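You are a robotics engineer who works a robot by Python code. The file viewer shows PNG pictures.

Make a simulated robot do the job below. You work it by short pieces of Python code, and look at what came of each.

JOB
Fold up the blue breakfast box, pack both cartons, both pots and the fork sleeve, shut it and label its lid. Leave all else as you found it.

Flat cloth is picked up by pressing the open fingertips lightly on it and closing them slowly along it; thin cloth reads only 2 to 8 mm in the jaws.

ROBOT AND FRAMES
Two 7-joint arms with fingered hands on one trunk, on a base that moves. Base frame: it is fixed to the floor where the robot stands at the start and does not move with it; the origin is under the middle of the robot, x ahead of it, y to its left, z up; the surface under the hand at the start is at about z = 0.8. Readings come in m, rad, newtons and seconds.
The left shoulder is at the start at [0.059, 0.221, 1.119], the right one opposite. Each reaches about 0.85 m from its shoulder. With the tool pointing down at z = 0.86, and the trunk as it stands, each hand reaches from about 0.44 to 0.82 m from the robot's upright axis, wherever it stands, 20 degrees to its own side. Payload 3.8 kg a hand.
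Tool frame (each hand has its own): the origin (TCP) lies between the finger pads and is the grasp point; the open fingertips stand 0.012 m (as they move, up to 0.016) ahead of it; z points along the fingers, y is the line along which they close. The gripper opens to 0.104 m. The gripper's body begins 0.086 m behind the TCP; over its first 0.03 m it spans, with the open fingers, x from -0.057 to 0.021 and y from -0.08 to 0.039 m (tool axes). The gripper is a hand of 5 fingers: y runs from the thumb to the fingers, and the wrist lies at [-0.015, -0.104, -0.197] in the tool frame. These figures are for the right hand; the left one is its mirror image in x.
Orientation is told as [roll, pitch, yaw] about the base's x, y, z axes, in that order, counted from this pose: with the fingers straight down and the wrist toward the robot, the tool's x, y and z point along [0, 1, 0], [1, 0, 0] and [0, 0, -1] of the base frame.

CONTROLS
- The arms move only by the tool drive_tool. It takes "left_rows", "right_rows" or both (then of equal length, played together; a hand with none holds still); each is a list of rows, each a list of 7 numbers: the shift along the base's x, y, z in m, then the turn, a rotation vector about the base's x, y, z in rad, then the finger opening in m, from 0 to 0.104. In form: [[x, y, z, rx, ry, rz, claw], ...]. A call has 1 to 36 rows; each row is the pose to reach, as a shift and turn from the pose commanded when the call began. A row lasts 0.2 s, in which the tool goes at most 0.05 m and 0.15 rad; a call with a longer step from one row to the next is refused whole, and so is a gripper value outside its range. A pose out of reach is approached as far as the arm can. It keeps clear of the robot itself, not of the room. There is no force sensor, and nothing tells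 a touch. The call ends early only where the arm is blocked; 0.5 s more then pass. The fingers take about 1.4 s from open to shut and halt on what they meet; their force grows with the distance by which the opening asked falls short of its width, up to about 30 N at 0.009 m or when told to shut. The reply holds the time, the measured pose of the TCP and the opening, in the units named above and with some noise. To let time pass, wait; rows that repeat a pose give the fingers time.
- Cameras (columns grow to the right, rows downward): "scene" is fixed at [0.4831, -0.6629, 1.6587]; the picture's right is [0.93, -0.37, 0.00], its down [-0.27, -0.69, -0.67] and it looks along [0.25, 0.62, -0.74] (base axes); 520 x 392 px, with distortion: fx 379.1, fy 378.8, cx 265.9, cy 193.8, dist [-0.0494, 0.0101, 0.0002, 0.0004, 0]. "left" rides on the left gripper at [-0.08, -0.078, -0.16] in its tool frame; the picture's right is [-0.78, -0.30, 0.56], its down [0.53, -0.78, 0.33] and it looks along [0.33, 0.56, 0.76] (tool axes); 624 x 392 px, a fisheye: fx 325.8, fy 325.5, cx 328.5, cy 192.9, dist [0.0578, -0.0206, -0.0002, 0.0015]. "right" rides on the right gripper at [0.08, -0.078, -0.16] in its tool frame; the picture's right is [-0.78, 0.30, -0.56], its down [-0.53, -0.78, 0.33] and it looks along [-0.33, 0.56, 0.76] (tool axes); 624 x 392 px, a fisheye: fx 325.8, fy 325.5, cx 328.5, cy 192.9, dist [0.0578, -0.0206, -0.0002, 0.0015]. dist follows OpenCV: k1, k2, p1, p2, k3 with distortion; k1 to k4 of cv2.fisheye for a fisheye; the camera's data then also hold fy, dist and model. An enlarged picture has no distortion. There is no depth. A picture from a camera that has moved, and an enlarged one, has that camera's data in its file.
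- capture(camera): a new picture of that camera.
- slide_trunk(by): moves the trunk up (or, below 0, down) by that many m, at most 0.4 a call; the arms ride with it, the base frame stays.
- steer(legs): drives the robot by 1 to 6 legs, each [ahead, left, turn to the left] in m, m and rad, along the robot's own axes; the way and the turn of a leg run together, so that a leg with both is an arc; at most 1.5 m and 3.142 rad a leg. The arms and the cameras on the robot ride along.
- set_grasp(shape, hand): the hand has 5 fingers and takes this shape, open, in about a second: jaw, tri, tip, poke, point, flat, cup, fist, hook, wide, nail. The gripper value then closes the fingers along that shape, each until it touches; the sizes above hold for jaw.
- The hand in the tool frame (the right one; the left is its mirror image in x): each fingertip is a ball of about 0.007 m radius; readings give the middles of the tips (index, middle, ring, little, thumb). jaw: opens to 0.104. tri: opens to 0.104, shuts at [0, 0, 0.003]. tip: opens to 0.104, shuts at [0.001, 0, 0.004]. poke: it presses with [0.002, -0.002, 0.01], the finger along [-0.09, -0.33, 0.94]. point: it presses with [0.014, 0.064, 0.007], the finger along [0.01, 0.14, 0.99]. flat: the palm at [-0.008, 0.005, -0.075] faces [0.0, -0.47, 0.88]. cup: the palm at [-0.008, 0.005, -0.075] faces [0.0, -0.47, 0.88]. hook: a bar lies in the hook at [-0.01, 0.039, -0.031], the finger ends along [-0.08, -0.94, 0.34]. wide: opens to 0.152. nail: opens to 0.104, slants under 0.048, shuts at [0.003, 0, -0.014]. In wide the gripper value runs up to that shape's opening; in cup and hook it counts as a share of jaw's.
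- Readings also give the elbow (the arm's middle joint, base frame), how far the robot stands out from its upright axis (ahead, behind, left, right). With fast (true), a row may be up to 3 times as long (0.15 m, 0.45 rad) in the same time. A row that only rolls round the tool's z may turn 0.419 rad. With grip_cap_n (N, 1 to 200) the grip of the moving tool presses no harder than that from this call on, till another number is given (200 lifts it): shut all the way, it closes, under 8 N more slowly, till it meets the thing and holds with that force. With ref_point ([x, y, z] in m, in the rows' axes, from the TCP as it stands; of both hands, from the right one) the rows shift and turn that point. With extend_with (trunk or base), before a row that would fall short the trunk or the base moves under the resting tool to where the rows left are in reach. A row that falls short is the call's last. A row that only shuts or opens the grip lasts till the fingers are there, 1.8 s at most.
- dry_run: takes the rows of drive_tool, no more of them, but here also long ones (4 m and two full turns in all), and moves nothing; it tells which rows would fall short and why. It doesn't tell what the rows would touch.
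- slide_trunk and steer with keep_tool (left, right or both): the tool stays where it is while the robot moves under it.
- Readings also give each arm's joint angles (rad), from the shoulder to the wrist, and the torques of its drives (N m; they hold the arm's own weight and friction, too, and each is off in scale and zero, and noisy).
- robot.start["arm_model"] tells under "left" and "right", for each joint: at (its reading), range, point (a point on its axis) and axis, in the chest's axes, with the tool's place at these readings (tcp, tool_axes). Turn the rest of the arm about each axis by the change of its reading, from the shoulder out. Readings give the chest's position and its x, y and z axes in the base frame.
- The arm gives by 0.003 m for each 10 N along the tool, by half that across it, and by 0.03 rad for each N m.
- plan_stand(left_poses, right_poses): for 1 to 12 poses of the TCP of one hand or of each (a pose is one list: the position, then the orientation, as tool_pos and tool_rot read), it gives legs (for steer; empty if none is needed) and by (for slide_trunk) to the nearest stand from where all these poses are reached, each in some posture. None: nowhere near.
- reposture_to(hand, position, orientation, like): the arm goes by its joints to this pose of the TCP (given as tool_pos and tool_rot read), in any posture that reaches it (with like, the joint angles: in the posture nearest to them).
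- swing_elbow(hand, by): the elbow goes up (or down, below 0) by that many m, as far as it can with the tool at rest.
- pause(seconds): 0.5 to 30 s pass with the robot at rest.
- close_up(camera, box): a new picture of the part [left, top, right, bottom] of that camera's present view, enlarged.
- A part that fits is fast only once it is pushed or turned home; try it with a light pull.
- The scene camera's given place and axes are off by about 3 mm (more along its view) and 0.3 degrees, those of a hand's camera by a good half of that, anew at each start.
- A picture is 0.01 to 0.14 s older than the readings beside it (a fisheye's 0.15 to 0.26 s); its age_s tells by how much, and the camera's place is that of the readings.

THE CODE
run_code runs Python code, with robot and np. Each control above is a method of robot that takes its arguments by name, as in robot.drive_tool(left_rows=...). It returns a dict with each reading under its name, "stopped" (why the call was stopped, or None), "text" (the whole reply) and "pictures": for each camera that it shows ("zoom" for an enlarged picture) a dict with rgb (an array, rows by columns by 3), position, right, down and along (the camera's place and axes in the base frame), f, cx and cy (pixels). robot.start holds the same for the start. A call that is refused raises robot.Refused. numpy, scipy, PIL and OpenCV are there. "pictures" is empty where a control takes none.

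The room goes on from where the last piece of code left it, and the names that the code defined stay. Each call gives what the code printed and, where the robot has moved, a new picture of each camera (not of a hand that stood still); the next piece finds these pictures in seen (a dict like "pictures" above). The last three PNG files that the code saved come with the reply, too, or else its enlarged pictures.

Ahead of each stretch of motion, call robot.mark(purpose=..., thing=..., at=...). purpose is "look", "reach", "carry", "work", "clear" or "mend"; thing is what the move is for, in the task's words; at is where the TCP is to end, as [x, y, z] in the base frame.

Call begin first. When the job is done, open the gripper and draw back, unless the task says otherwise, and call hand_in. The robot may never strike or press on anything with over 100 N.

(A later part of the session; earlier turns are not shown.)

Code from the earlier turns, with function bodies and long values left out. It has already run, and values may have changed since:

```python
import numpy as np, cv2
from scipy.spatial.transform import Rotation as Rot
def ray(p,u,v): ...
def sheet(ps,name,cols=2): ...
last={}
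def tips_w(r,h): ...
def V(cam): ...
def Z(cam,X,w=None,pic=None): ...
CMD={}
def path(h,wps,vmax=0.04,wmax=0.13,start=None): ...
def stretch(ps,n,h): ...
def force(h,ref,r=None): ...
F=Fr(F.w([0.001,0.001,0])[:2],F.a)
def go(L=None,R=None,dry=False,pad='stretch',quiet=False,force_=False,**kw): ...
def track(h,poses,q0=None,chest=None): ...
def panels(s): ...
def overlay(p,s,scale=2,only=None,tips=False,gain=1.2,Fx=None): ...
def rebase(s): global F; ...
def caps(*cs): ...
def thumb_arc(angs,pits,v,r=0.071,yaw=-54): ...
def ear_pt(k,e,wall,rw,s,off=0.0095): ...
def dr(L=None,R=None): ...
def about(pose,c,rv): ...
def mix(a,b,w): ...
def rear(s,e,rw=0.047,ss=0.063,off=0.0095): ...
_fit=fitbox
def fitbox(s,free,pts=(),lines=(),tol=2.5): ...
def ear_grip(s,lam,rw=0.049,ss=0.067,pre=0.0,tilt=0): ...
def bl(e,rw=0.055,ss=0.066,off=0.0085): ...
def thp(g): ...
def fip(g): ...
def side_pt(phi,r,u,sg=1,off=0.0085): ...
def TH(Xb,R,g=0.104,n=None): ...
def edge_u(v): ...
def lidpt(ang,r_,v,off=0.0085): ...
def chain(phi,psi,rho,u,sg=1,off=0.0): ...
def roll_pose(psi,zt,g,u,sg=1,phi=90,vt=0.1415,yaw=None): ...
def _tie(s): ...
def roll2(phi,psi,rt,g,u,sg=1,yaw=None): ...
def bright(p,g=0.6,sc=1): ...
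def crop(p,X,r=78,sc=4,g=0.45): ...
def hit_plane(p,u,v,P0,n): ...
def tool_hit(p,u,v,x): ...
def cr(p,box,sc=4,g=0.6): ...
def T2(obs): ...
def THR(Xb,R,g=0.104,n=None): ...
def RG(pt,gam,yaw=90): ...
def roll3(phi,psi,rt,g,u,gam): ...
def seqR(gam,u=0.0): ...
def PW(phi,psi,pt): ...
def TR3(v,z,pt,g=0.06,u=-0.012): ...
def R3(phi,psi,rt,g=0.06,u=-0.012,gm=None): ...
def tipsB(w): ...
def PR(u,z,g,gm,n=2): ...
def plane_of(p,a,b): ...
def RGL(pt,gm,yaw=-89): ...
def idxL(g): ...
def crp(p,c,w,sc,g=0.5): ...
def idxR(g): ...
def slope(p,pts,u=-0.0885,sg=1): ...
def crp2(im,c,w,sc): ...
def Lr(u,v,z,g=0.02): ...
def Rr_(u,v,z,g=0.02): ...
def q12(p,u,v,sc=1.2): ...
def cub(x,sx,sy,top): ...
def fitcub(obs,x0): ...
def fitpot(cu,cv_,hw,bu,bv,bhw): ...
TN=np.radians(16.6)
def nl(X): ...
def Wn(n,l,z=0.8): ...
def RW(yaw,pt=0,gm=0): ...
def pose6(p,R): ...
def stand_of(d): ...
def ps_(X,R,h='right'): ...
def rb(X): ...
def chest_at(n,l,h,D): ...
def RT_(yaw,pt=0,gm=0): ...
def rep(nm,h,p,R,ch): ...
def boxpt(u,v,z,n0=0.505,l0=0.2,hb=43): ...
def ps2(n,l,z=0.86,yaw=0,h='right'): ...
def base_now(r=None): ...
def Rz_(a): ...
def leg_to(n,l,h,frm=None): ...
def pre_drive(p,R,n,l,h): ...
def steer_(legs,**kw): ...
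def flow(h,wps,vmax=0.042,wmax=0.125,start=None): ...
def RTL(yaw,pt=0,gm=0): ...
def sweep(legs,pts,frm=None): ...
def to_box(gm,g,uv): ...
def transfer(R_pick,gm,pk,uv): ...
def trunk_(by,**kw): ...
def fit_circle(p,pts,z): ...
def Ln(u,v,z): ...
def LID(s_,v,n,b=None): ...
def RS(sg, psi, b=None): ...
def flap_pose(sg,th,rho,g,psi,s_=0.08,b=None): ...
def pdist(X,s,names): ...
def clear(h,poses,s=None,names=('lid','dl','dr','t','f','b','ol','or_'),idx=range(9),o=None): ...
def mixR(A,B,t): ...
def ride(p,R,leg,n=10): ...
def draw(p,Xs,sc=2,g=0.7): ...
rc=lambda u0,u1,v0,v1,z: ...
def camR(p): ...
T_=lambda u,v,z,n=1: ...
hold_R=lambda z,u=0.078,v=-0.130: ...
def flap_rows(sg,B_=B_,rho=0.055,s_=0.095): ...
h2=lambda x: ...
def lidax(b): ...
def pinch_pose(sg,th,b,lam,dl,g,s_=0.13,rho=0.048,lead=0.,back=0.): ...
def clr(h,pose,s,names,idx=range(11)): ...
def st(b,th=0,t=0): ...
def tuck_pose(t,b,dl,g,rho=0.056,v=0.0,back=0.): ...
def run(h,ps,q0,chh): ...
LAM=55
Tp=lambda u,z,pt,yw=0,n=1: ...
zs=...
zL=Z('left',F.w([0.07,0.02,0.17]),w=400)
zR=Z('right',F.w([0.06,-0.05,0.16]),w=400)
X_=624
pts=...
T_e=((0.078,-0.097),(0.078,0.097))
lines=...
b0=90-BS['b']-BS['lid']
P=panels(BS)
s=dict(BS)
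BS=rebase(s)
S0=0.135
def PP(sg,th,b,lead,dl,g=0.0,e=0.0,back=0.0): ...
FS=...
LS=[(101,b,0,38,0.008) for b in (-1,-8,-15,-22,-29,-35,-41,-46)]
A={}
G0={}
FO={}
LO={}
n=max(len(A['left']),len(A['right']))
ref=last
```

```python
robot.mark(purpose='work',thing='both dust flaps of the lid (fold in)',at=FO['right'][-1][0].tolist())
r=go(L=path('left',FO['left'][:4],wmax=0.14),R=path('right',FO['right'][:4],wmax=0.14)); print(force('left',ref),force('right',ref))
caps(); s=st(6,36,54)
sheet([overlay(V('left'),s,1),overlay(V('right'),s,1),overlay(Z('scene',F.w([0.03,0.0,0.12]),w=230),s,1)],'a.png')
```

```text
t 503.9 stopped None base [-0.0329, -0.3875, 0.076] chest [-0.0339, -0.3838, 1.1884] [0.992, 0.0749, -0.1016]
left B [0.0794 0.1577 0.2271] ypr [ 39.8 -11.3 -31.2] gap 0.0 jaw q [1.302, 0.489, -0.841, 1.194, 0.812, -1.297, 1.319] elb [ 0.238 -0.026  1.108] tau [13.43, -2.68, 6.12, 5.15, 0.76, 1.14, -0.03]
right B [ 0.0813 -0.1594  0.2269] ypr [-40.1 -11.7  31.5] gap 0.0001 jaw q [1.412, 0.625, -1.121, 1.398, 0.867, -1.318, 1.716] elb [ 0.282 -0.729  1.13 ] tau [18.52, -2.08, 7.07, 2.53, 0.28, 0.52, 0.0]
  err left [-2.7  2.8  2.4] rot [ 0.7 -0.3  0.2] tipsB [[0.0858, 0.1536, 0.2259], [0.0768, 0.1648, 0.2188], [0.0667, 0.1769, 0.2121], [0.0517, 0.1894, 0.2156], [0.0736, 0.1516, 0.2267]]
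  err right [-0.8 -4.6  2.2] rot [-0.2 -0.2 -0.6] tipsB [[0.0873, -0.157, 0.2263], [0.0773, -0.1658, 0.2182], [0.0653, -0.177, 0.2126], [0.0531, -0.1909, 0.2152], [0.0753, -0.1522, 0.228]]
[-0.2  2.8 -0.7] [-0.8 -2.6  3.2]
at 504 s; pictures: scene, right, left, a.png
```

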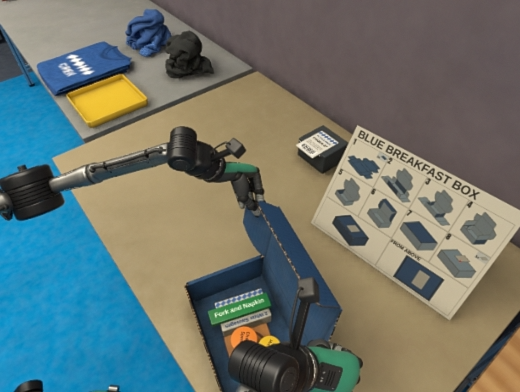

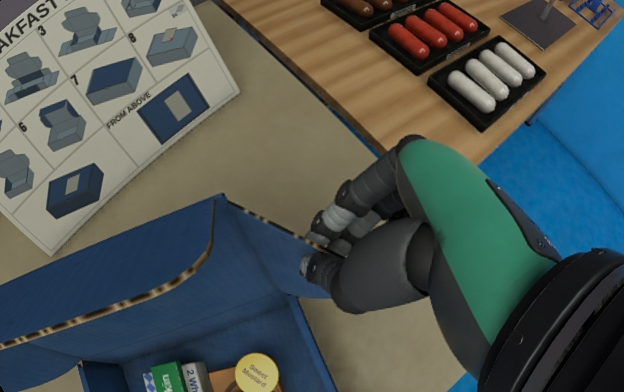

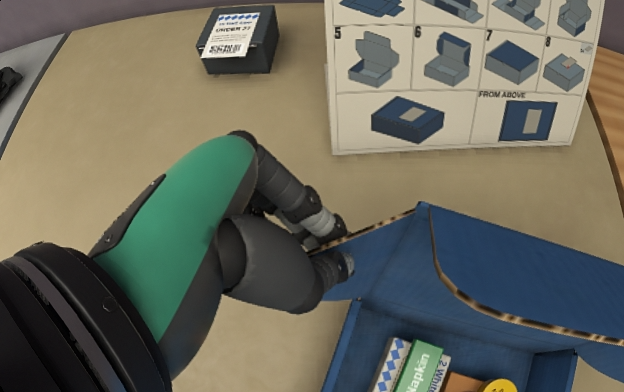

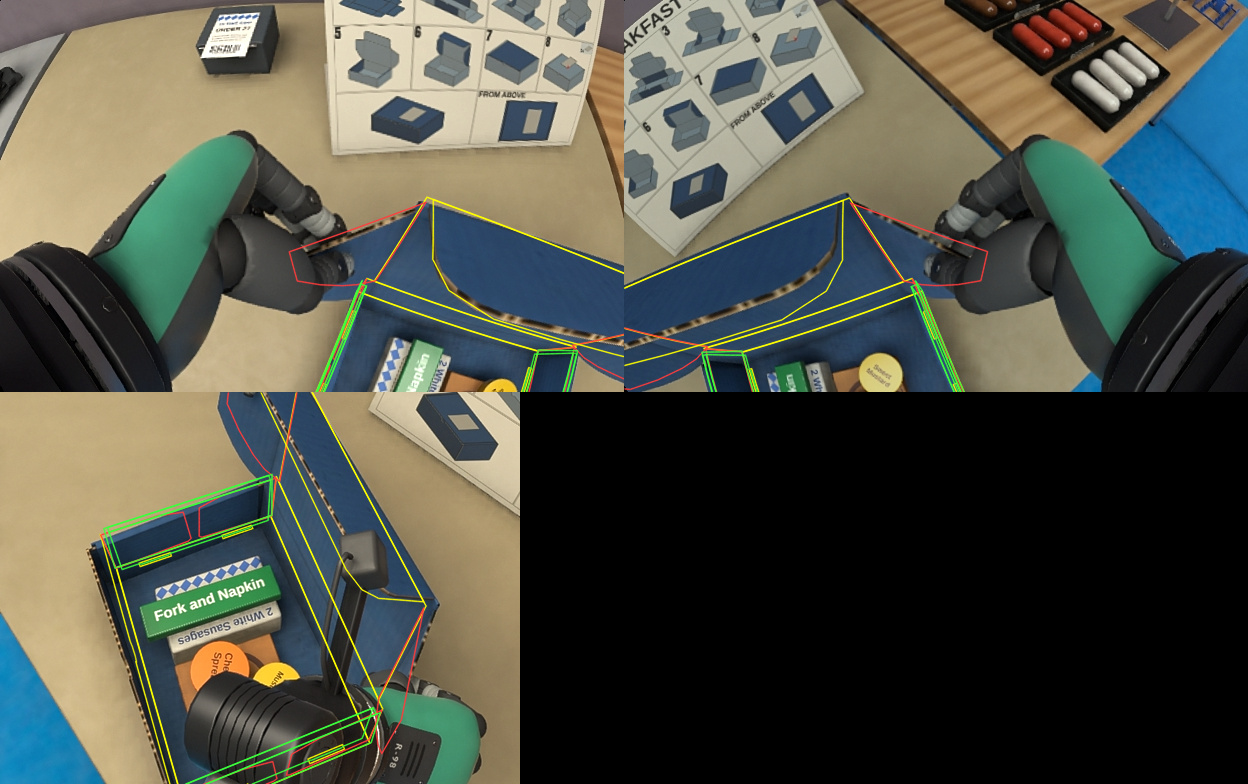

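```python
r=go(L=path('left',FO['left'][4:],wmax=0.14),R=path('right',FO['right'][4:],wmax=0.14)); print(force('left',ref),force('right',ref))
caps(); s=st(6,101,54); pL=V('left'); pR=V('right'); zs=Z('scene',F.w([0.03,0.0,0.12]),w=230)
sheet([overlay(pL,s,1),overlay(pR,s,1),overlay(zs,s,1)],'a.png')
```

```text
t 506.2 stopped None base [-0.0329, -0.3875, 0.076] chest [-0.0336, -0.384, 1.1883] [0.992, 0.0749, -0.1019]
left B [0.0608 0.1168 0.2277] ypr [ 82.4 -28.3 -34. ] gap 0.0005 jaw q [1.279, 0.358, -0.838, 1.295, 0.611, -1.639, 2.258] elb [ 0.249 -0.061  1.098] tau [12.44, -7.64, 5.71, 7.97, 2.87, 3.12, -0.16]
right B [ 0.0609 -0.1169  0.2282] ypr [-83.  -28.5  34.3] gap 0.0001 jaw q [1.41, 0.419, -1.096, 1.37, 0.754, -1.674, 2.609] elb [ 0.299 -0.676  1.124] tau [19.93, -7.59, 8.35, 6.43, 1.57, 2.63, -0.16]
  err left [-1.6 10.9  1.4] rot [3.2 0.2 1.6] tipsB [[0.0686, 0.1189, 0.225], [0.0551, 0.1206, 0.2168], [0.0384, 0.1189, 0.2094], [0.019, 0.117, 0.2152], [0.0595, 0.1055, 0.23]]
  err right [ -1.5 -11.    1.9] rot [-3.   0.  -2.3] tipsB [[0.0682, -0.1204, 0.2271], [0.0515, -0.118, 0.2139], [0.0373, -0.1135, 0.215], [0.019, -0.1164, 0.2156], [0.061, -0.1055, 0.2311]]
[-4.2 13.1  0.9] [ -0.3 -12.1   0.4]
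at 506 s; pictures: scene, right, left, a.png
```

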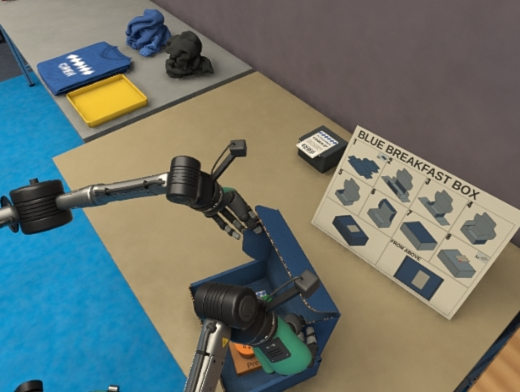

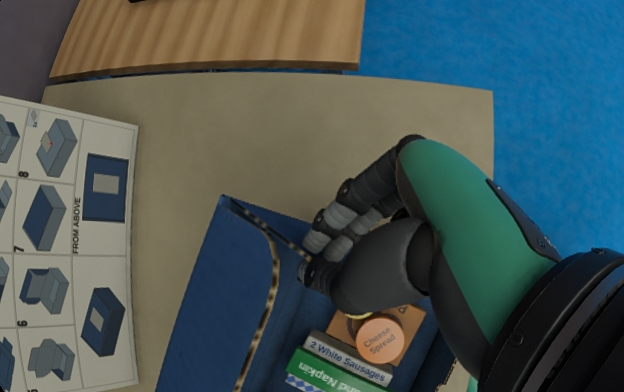

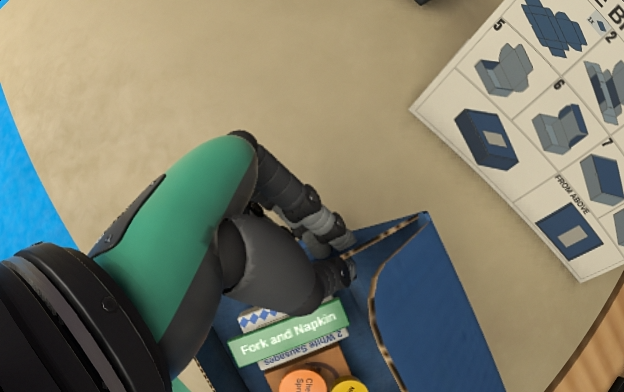

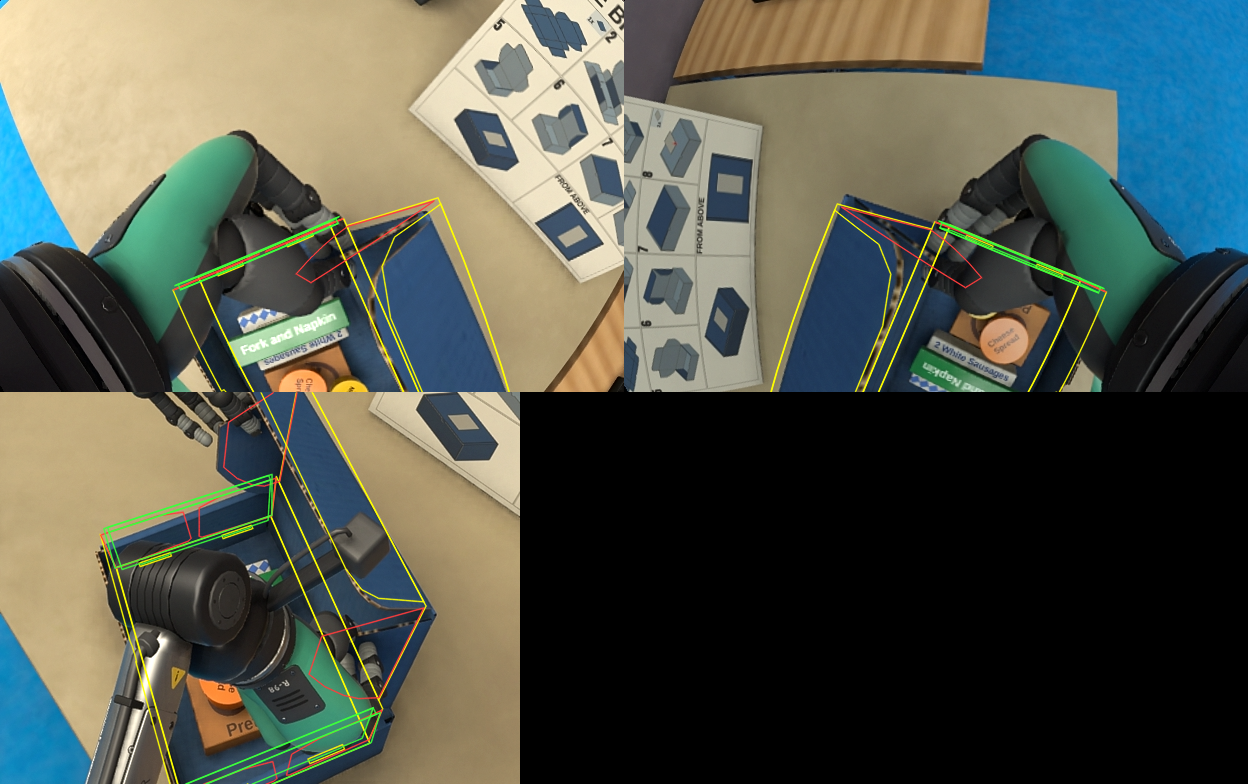

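```python
zL=Z('left',F.w([0.08,0.10,0.23]),w=200); zR=Z('right',F.w([0.08,-0.11,0.23]),w=200); zs=Z('scene',F.w([0.03,0.0,0.12]),w=200)
sheet([bright(zL,0.7),bright(zR,0.55)],'a.png'); sheet([bright(zs,0.7,2)],'b.png',cols=1)
```

```text
at 506 s; pictures: a.png, b.png
```

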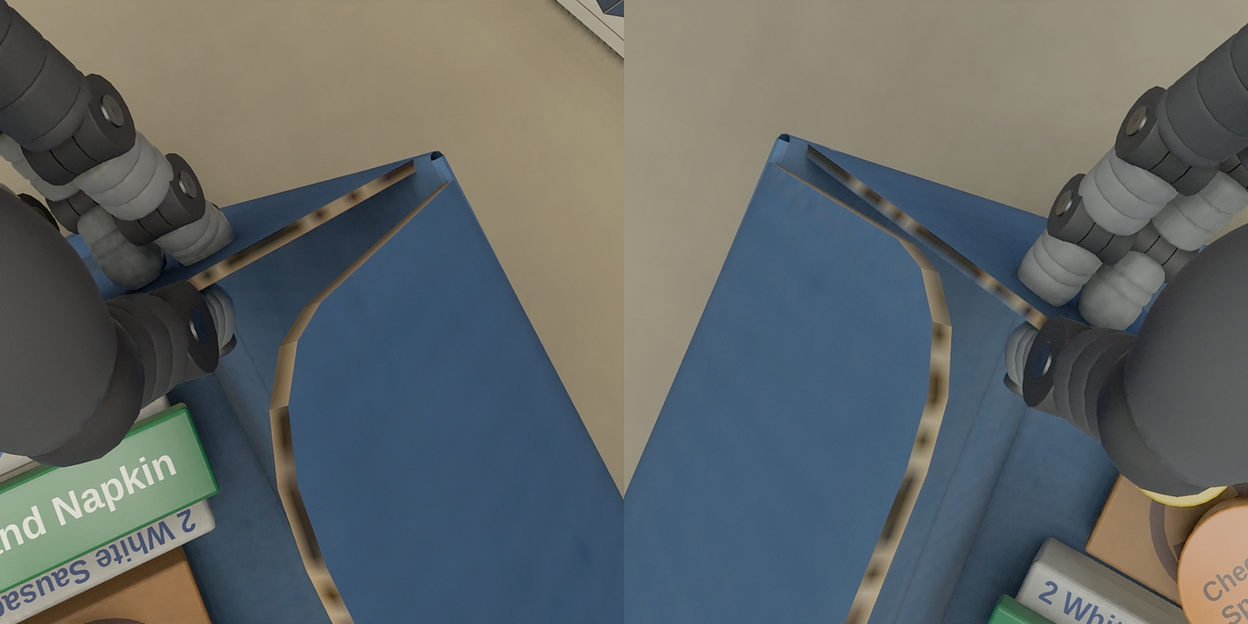

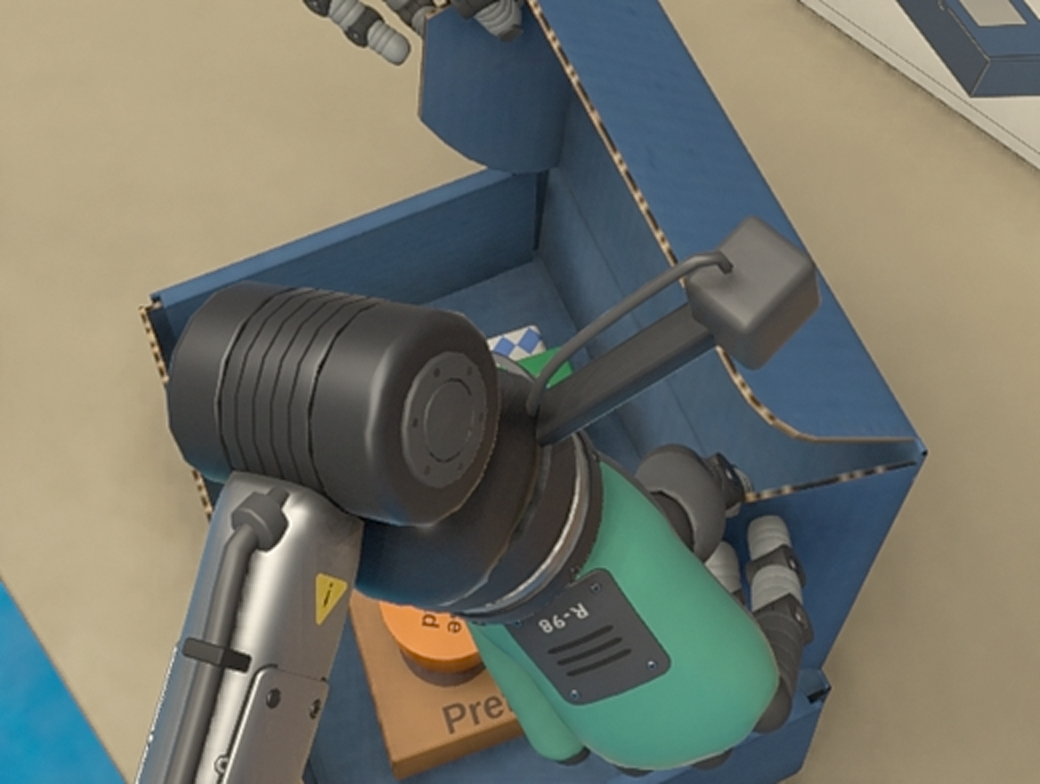

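```python
pts=[(zL,436,156,'lid',0.18,0.1225),(zL,413,164,'dl',0.175,0.001),(zL,280,408,'t',0.078,0.097),(zR,784-X_,138,'lid',0.18,-0.1225),(zR,808-X_,149,'dr',0.175,-0.001),(zR,942-X_,324,'t',0.078,-0.097),
(zs,h2(923),h2(451),'lid',0.18,-0.1225),(zs,h2(144),h2(309),'f',0.0822,-0.1305),(zs,h2(826),h2(688),'b',0.084,-0.1305),(zs,h2(421),h2(115),'dl',0.078,0.075),(zs,h2(427),h2(18),'dl',0.148,0.075),(zs,h2(153),h2(295),'sl',0,0.089)]
lines=[(zL,200,283,'dl',(0.175,0),(0.148,0.075)),(zR,1040-X_,321,'dr',(0.175,0),(0.148,-0.075)),(zs,h2(755),h2(497),'dr',(0.175,0),(0.148,-0.075)),(zs,h2(480),h2(172),'sl',(0,-0.089),(0,0.089))]
s=_fit(dict(st(6,101,54),du=-0.005,dv=-0.008),['du','dv','yaw','lid','dr','dl','t'],pts,lines)
P=panels(s); print([round(float(np.linalg.norm(np.cross(F.w((P[k][0]@[a,b,0,1])[:3])-p['position'],ray(p,u,v)))*1000),1) for p,u,v,k,a,b in pts])
sheet([overlay(zL,s,1),overlay(zR,s,1),overlay(zs,s,1)],'a.png'); s3=s
for h,k in (('left','dl'),('right','dr')): print([(np.linalg.inv(P[k][0])@np.r_[F.b(x),1])[:3].round(4).tolist() for x in tips_w(last,h)])
```

```text
{'du': np.float64(-0.0024), 'dv': np.float64(-0.0115), 'yaw': np.float64(2.5), 'lid': np.float64(-2.1), 'dr': np.float64(104.9), 'dl': np.float64(93.0), 't': np.float64(52.8)} rms mm 4.08
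[2.3, 3.6, 18.0, 4.9, 6.0, 13.8, 2.1, 3.1, 3.2, 3.2, 2.0, 4.4]
[[0.1373, 0.0333, -0.0075], [0.1278, 0.0457, -0.0105], [0.1189, 0.0617, -0.0103], [0.1227, 0.0816, -0.0103], [0.1414, 0.0441, 0.005]]
[[0.1383, -0.0455, -0.0021], [0.1236, -0.0609, -0.0029], [0.1234, -0.0758, -0.0016], [0.1221, -0.0931, -0.0084], [0.1417, -0.0561, 0.0109]]
at 506 s; pictures: a.png
```

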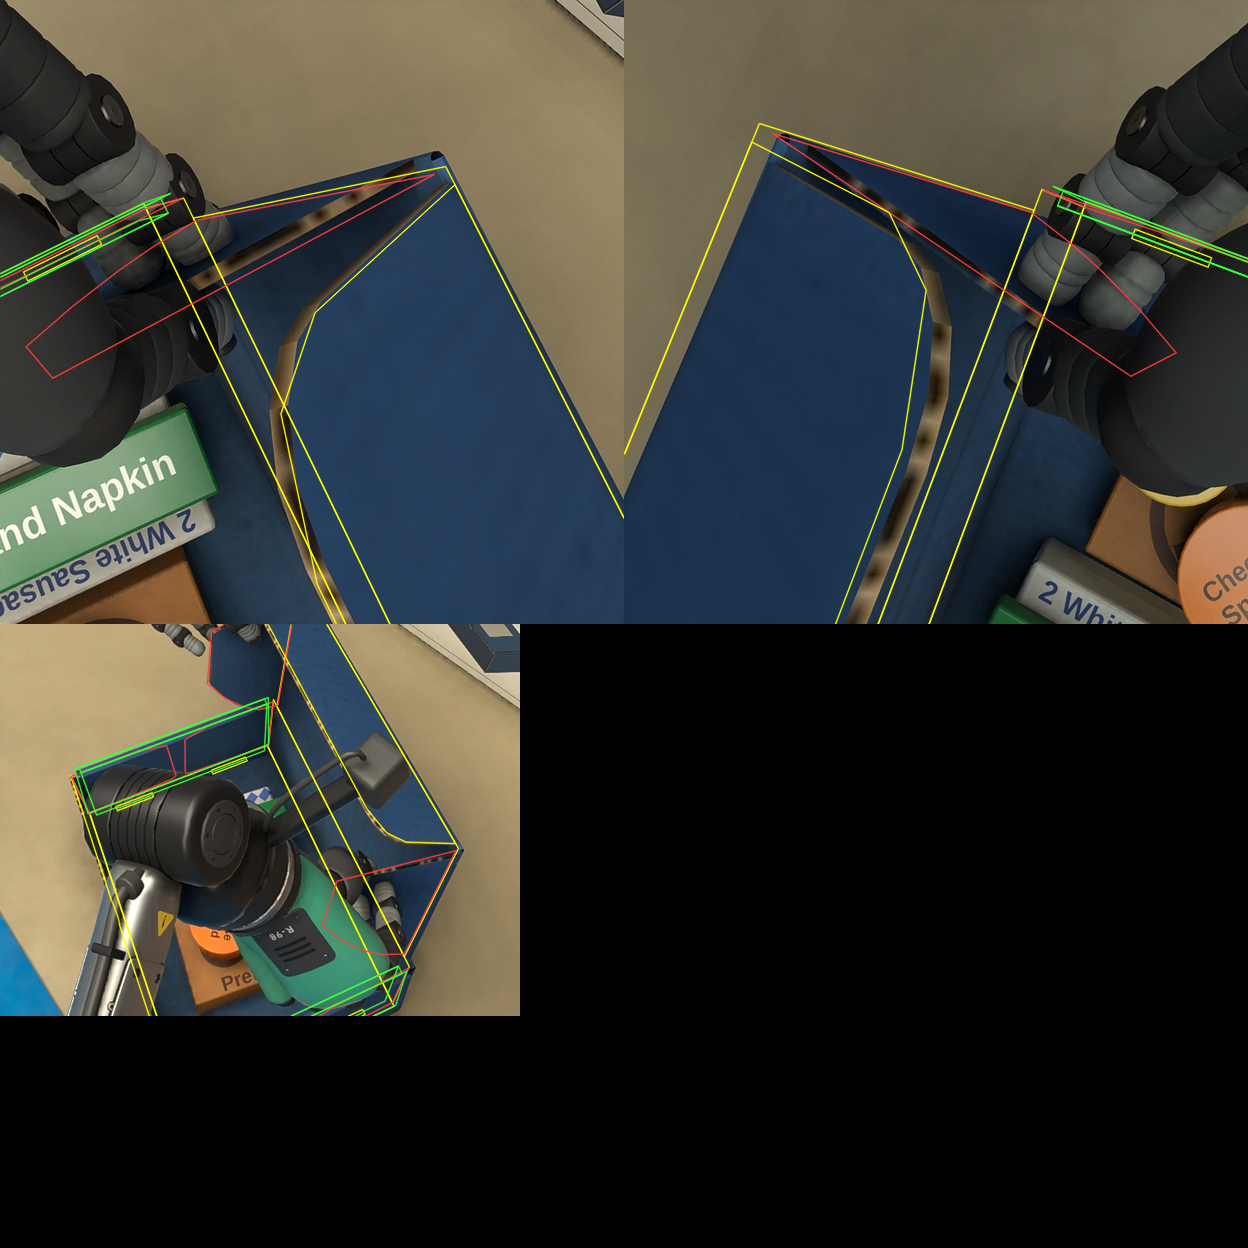

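```python
pts2=[p for p in pts if p[3]!='t']; pts2=[p for p in pts2 if not (p[3] in('dl','dr') and p[4]==0.175)]
C_e=((0.181,-0.119),(0.181,0.119))
lines2=lines+[(zL,410,166,'dl',(0.175,0),(0.148,0.075)),(zR,812-X_,152,'dr',(0.175,0),(0.148,-0.075)),(zL,615,486,'lid')+C_e,(zR,630-X_,492,'lid')+C_e,(zL,333,610,'t')+T_e,(zR,862-X_,610,'t')+T_e]
s=_fit(s3,['du','dv','yaw','lid','dr','dl','t'],pts2,lines2)
P=panels(s); print([round(float(np.linalg.norm(np.cross(F.w((P[k][0]@[a,b,0,1])[:3])-p['position'],ray(p,u,v)))*1000),1) for p,u,v,k,a,b in pts2])
sheet([overlay(zL,s,1),overlay(zR,s,1),overlay(zs,s,1)],'a.png'); s3=s
for h,k in (('left','dl'),('right','dr')): print([(np.linalg.inv(P[k][0])@np.r_[F.b(x),1])[:3].round(4).tolist() for x in tips_w(last,h)])
```

```text
{'du': np.float64(-0.0019), 'dv': np.float64(-0.0122), 'yaw': np.float64(2.6), 'lid': np.float64(-1.7), 'dr': np.float64(105.6), 'dl': np.float64(92.4), 't': np.float64(52.7)} rms mm 1.91
[2.8, 4.7, 2.1, 2.2, 2.2, 3.7, 2.6, 4.1]
[[0.1375, 0.0326, -0.0077], [0.1281, 0.0452, -0.0105], [0.1193, 0.0612, -0.0102], [0.1233, 0.0811, -0.01], [0.1416, 0.0433, 0.0049]]
[[0.1386, -0.0455, -0.002], [0.1239, -0.061, -0.0031], [0.1238, -0.0759, -0.0019], [0.1227, -0.0931, -0.0088], [0.142, -0.0561, 0.0108]]
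at 506 s; pictures: a.png
```

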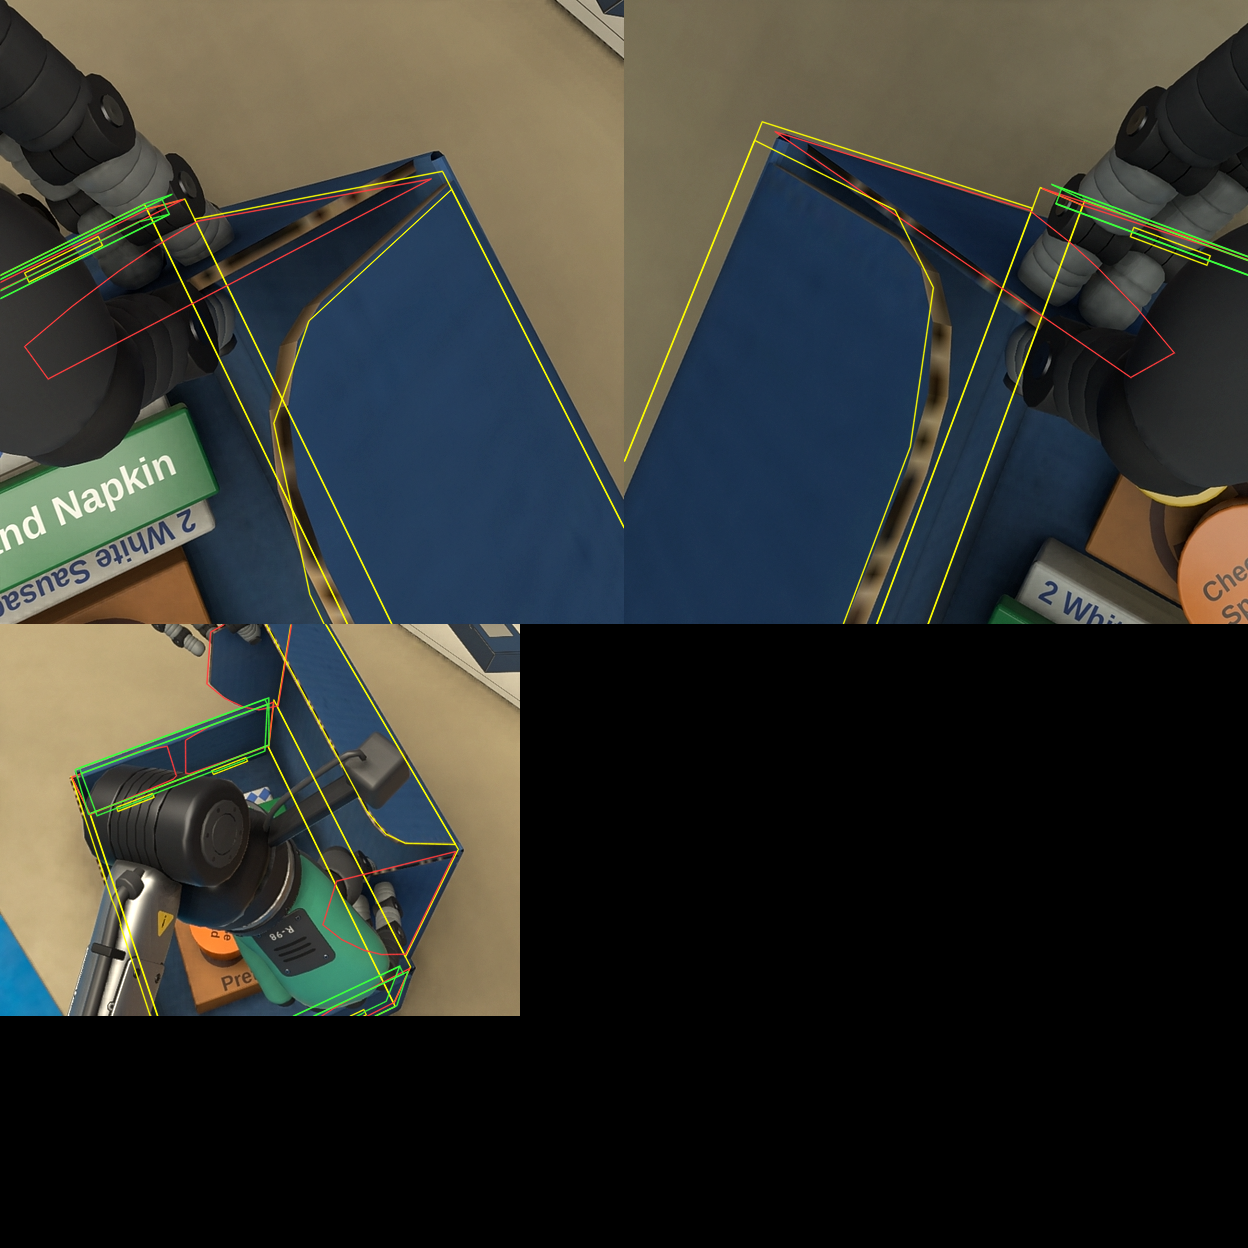

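```python
LB=[0,-7,-14,-21,-27,-33,-39,-44]
eL=[0.012,0.015,0.016,0.016,0.016,0.016,0.016,0.016]; dL=[35,33,32,32,32,32,32,32]
LO={'left':[PP(1,101,b,0,d,0.0,e) for b,e,d in zip(LB,eL,dL)],'right':[PP(-1,101,b,0,38,0.0,0.008) for b in LB]}
for h in LO:
    m,em,o=track(h,LO[h]); print(h,round(m,2),round(em,4),o[-1][0].round(2),F.b(o[-1][2][5]).round(3))
go(L=path('left',LO['left'],wmax=0.145),R=path('right',LO['right'],wmax=0.145),dry=True)
robot.mark(purpose='work',thing='lid (lower it, dust flaps into the box)',at=LO['right'][-1][0].tolist())
r=go(L=path('left',LO['left'][:5],wmax=0.145),R=path('right',LO['right'][:5],wmax=0.145)); print(force('left',ref),force('right',ref))
caps(); s=dict(s3,lid=90-86.5+27,dl=98,dr=108); pL=V('left'); pR=V('right'); zs=Z('scene',F.w([0.03,0.0,0.10]),w=200)
sheet([overlay(pL,s,1),overlay(pR,s,1),overlay(zs,s,1),bright(zs,0.7)],'a.png')
```

```text
left 0.36 0.0 [ 0.22  0.29 -0.51  1.93 -0.66 -0.87  2.64] [-0.256  0.087  0.177]
right 0.19 0.0 [ 0.25  0.32 -0.64  1.94 -0.79 -1.03  2.81] [-0.256 -0.118  0.173]
dry 8 rows: every row is in reach
t 507.8 stopped None base [-0.033, -0.3875, 0.076] chest [-0.0332, -0.385, 1.1904] [0.9921, 0.075, -0.1009]
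left B [-0.0126  0.1072  0.1882] ypr [ 73.  -17.8 -67.6] gap 0.0 jaw q [0.822, 0.621, -0.93, 1.943, -0.033, -1.393, 2.759] elb [0.156 0.004 1.01 ] tau [7.62, -6.14, 1.31, 8.05, 1.25, 4.42, -0.51]
right B [-0.0104 -0.117   0.1859] ypr [-68.1 -20.2  69. ] gap 0.0001 jaw q [0.96, 0.639, -1.133, 1.97, -0.012, -1.525, 2.997] elb [ 0.231 -0.738  1.031] tau [15.84, -6.91, 4.66, 9.57, -0.02, 3.48, -0.28]
  err left [-3.4  9.5  3.2] rot [ 1.2 -0.1  2.7] tipsB [[-0.0033, 0.1113, 0.191], [-0.0116, 0.1104, 0.1764], [-0.0233, 0.1087, 0.162], [-0.0412, 0.1063, 0.1553], [-0.0132, 0.0969, 0.1901]]
  err right [ -1.3 -11.1   1. ] rot [-1.2  0.4 -3.5] tipsB [[-0.0008, -0.1228, 0.1882], [-0.007, -0.1201, 0.171], [-0.0227, -0.1146, 0.1625], [-0.0389, -0.1166, 0.1527], [-0.0094, -0.1073, 0.1907]]
[-6.9 14.4  4.4] [  9.7 -12.   -2.2]
at 508 s; pictures: scene, right, left, a.png
```

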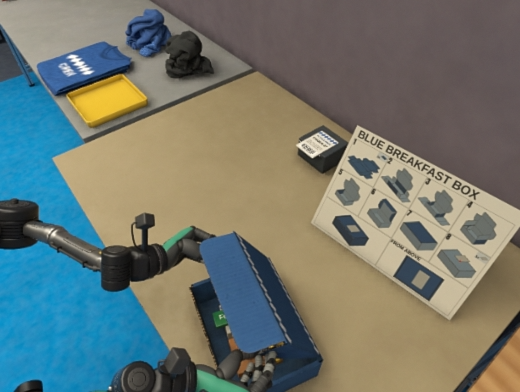

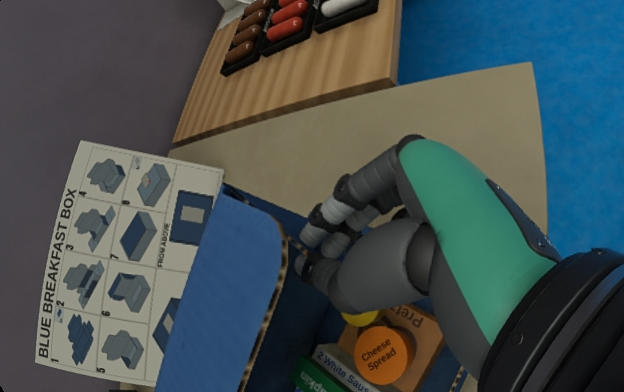

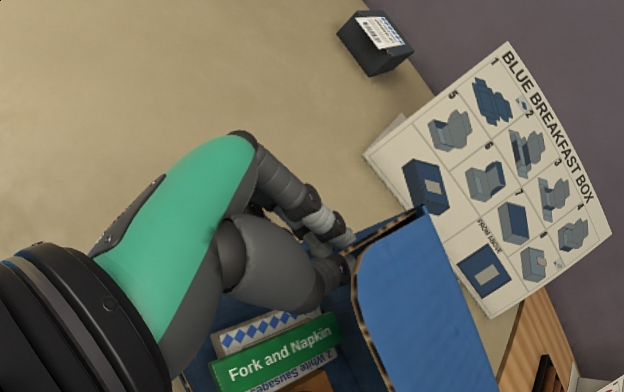

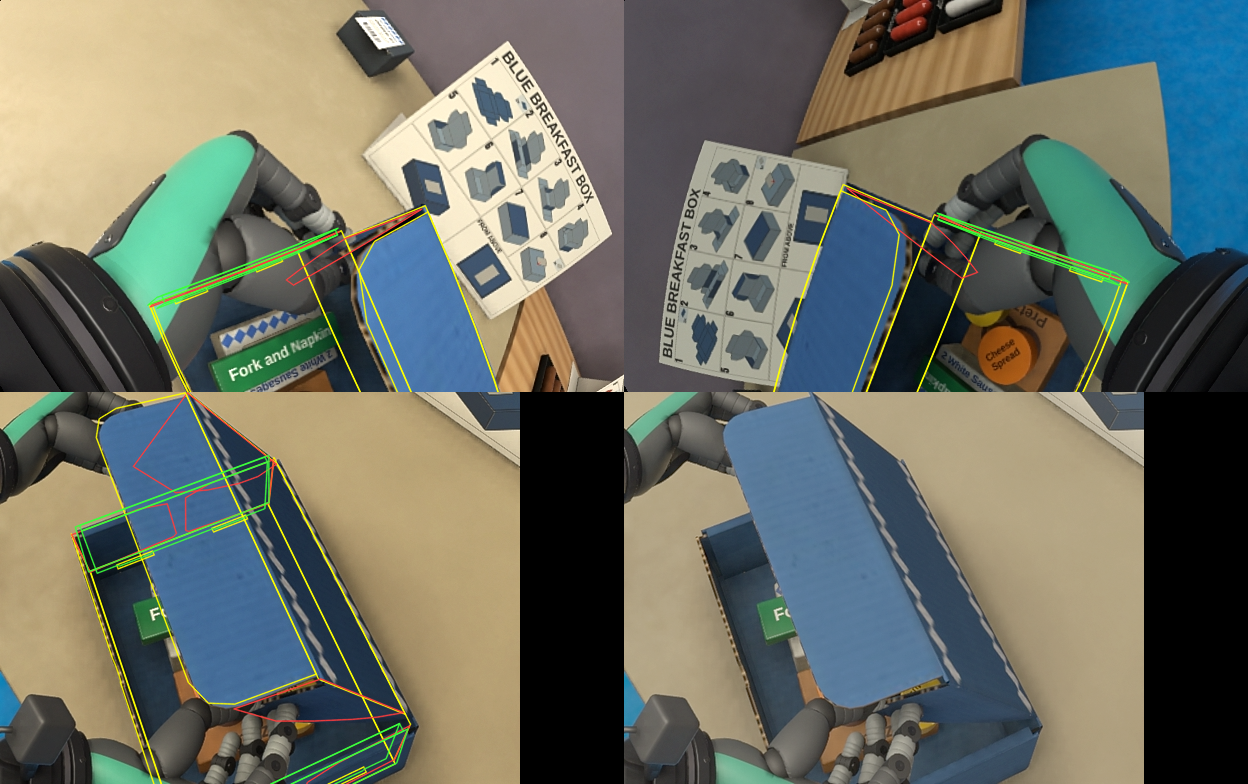

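```python
r=go(L=path('left',LO['left'][5:],wmax=0.145),R=path('right',LO['right'][5:],wmax=0.145)); print(force('left',ref),force('right',ref))
caps(); s=dict(s3,lid=90-86.5+44,dl=98,dr=108); pL=V('left'); pR=V('right'); zs=Z('scene',F.w([0.0,0.0,0.10]),w=200)
zL=Z('left',F.w([0.0,0.10,0.13]),w=260); zR=Z('right',F.w([0.0,-0.11,0.13]),w=260)
sheet([bright(zL,0.6),bright(zR,0.5),overlay(zs,s,1),bright(zs,0.7)],'a.png')
```

```text
t 508.7 stopped None base [-0.0329, -0.3875, 0.076] chest [-0.0345, -0.3828, 1.1875] [0.992, 0.0749, -0.1013]
left B [-0.0369  0.1073  0.1538] ypr [ 68.6 -11.7 -83.8] gap 0.0 jaw q [0.463, 0.578, -0.826, 1.944, -0.592, -1.117, 2.955] elb [ 0.089 -0.014  0.953] tau [6.16, -4.03, -1.46, 8.71, 0.33, 4.71, -0.53]
right B [-0.0359 -0.1162  0.1503] ypr [-62.8 -12.8  85.1] gap 0.0001 jaw q [0.45, 0.504, -0.883, 1.948, -0.695, -1.248, 3.007] elb [ 0.138 -0.714  0.942] tau [13.02, -4.71, -0.99, 10.05, -0.45, 3.53, -0.28]
  err left [-3.1  9.7  4.1] rot [0.9 0.1 2.7] tipsB [[-0.0288, 0.1114, 0.1592], [-0.0325, 0.1106, 0.1429], [-0.0396, 0.1091, 0.1257], [-0.0548, 0.1068, 0.114], [-0.0375, 0.0982, 0.1554]]
  err right [ -2.3 -10.3   0.7] rot [-0.5  0.3 -3. ] tipsB [[-0.0267, -0.123, 0.155], [-0.0283, -0.1195, 0.1362], [-0.0409, -0.1139, 0.1243], [-0.0534, -0.1162, 0.1102], [-0.0365, -0.1064, 0.1552]]
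[13.4 14.3  0.2] [31.7 -9.5 -4.6]
at 509 s; pictures: scene, right, left, a.png
```

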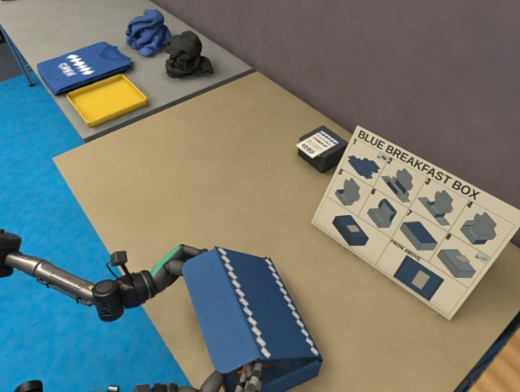

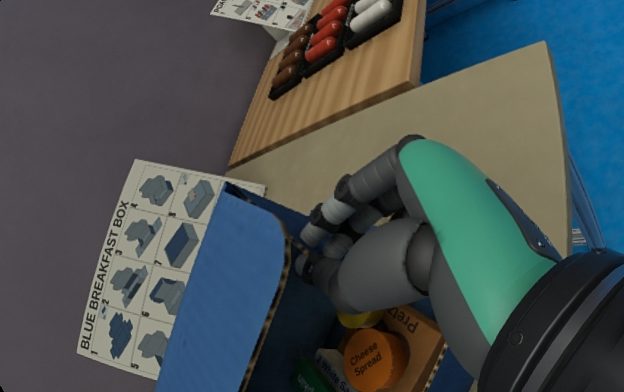

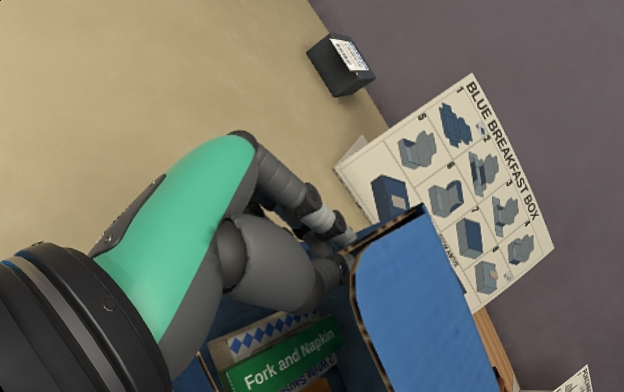

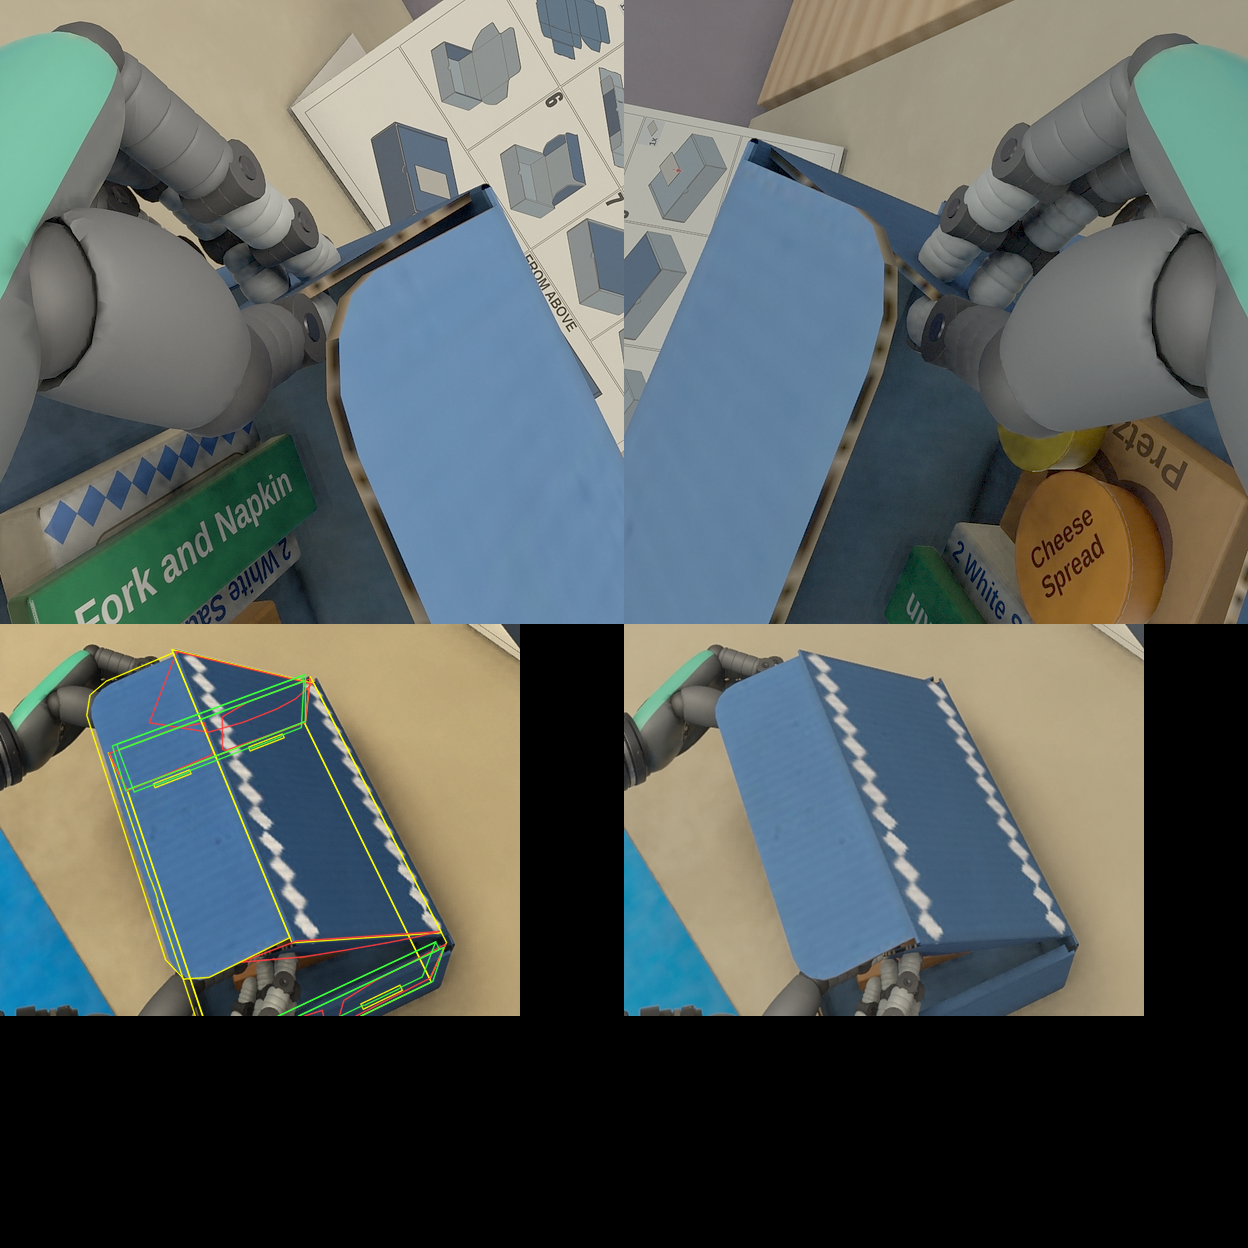

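```python
pL_,RL_,_=CMD['left']; pR_,RR_,_=CMD['right']; dn=F.R@[-0.0057,0,-0.0113]
RR2=Rot.from_rotvec(F.R@[0,np.radians(3),0]).as_matrix()@RR_
pl=path('left',[(pL_+dn,RL_,0.0,2),(pL_+dn+F.R@[0,0.017,0],RL_,0.0,3)])
pr_=path('right',[(pR_+dn,RR2,0.0,2),(pR_+dn+F.R@[0,-0.029,0],RR2,0.0,3)])
r=go(L=pl,R=pr_)
caps(); s=dict(s3,lid=90-86.5+49,dl=88,dr=88); pL=V('left'); pR=V('right'); zs=Z('scene',F.w([0.0,-0.02,0.10]),w=200)
zL=Z('left',F.w([0.0,0.10,0.13]),w=260); zR=Z('right',F.w([0.0,-0.11,0.13]),w=260); zs2=Z('scene',F.w([0.02,-0.13,0.10]),w=88)
sheet([bright(zL,0.6),bright(zR,0.5),overlay(zs,s,1),bright(zs2,0.7)],'a.png')
```

```text
t 510.2 stopped None base [-0.0329, -0.3876, 0.076] chest [-0.0353, -0.3857, 1.1882] [0.9921, 0.0747, -0.1007]
left B [-0.0427  0.1127  0.144 ] ypr [ 67.3 -11.6 -84.4] gap 0.0003 jaw q [0.316, 0.504, -0.677, 1.941, -0.658, -0.991, 2.876] elb [ 0.061 -0.033  0.929] tau [5.11, 0.23, 3.53, 3.92, 0.01, 0.52, -0.01]
right B [-0.0426 -0.1357  0.1404] ypr [-61.7 -14.1  82.2] gap 0.0001 jaw q [0.293, 0.485, -0.71, 2.007, -0.66, -1.134, 2.869] elb [ 0.102 -0.716  0.928] tau [11.23, -0.82, 4.55, 6.58, -0.62, 0.99, 0.36]
  err left [-3.2 -1.9  5.6] rot [ 0.8 -0.5  1.5] tipsB [[-0.0367, 0.1142, 0.1489], [-0.0381, 0.1159, 0.1331], [-0.0423, 0.1168, 0.1156], [-0.0601, 0.1126, 0.104], [-0.045, 0.1028, 0.1441]]
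  err right [-3.3 -0.8  2.1] rot [-0.8  0.4 -1.2] tipsB [[-0.0382, -0.1367, 0.1444], [-0.039, -0.1361, 0.1279], [-0.0481, -0.1341, 0.1122], [-0.0622, -0.1364, 0.1013], [-0.0461, -0.1237, 0.1416]]
at 510 s; pictures: scene, right, left, a.png
```

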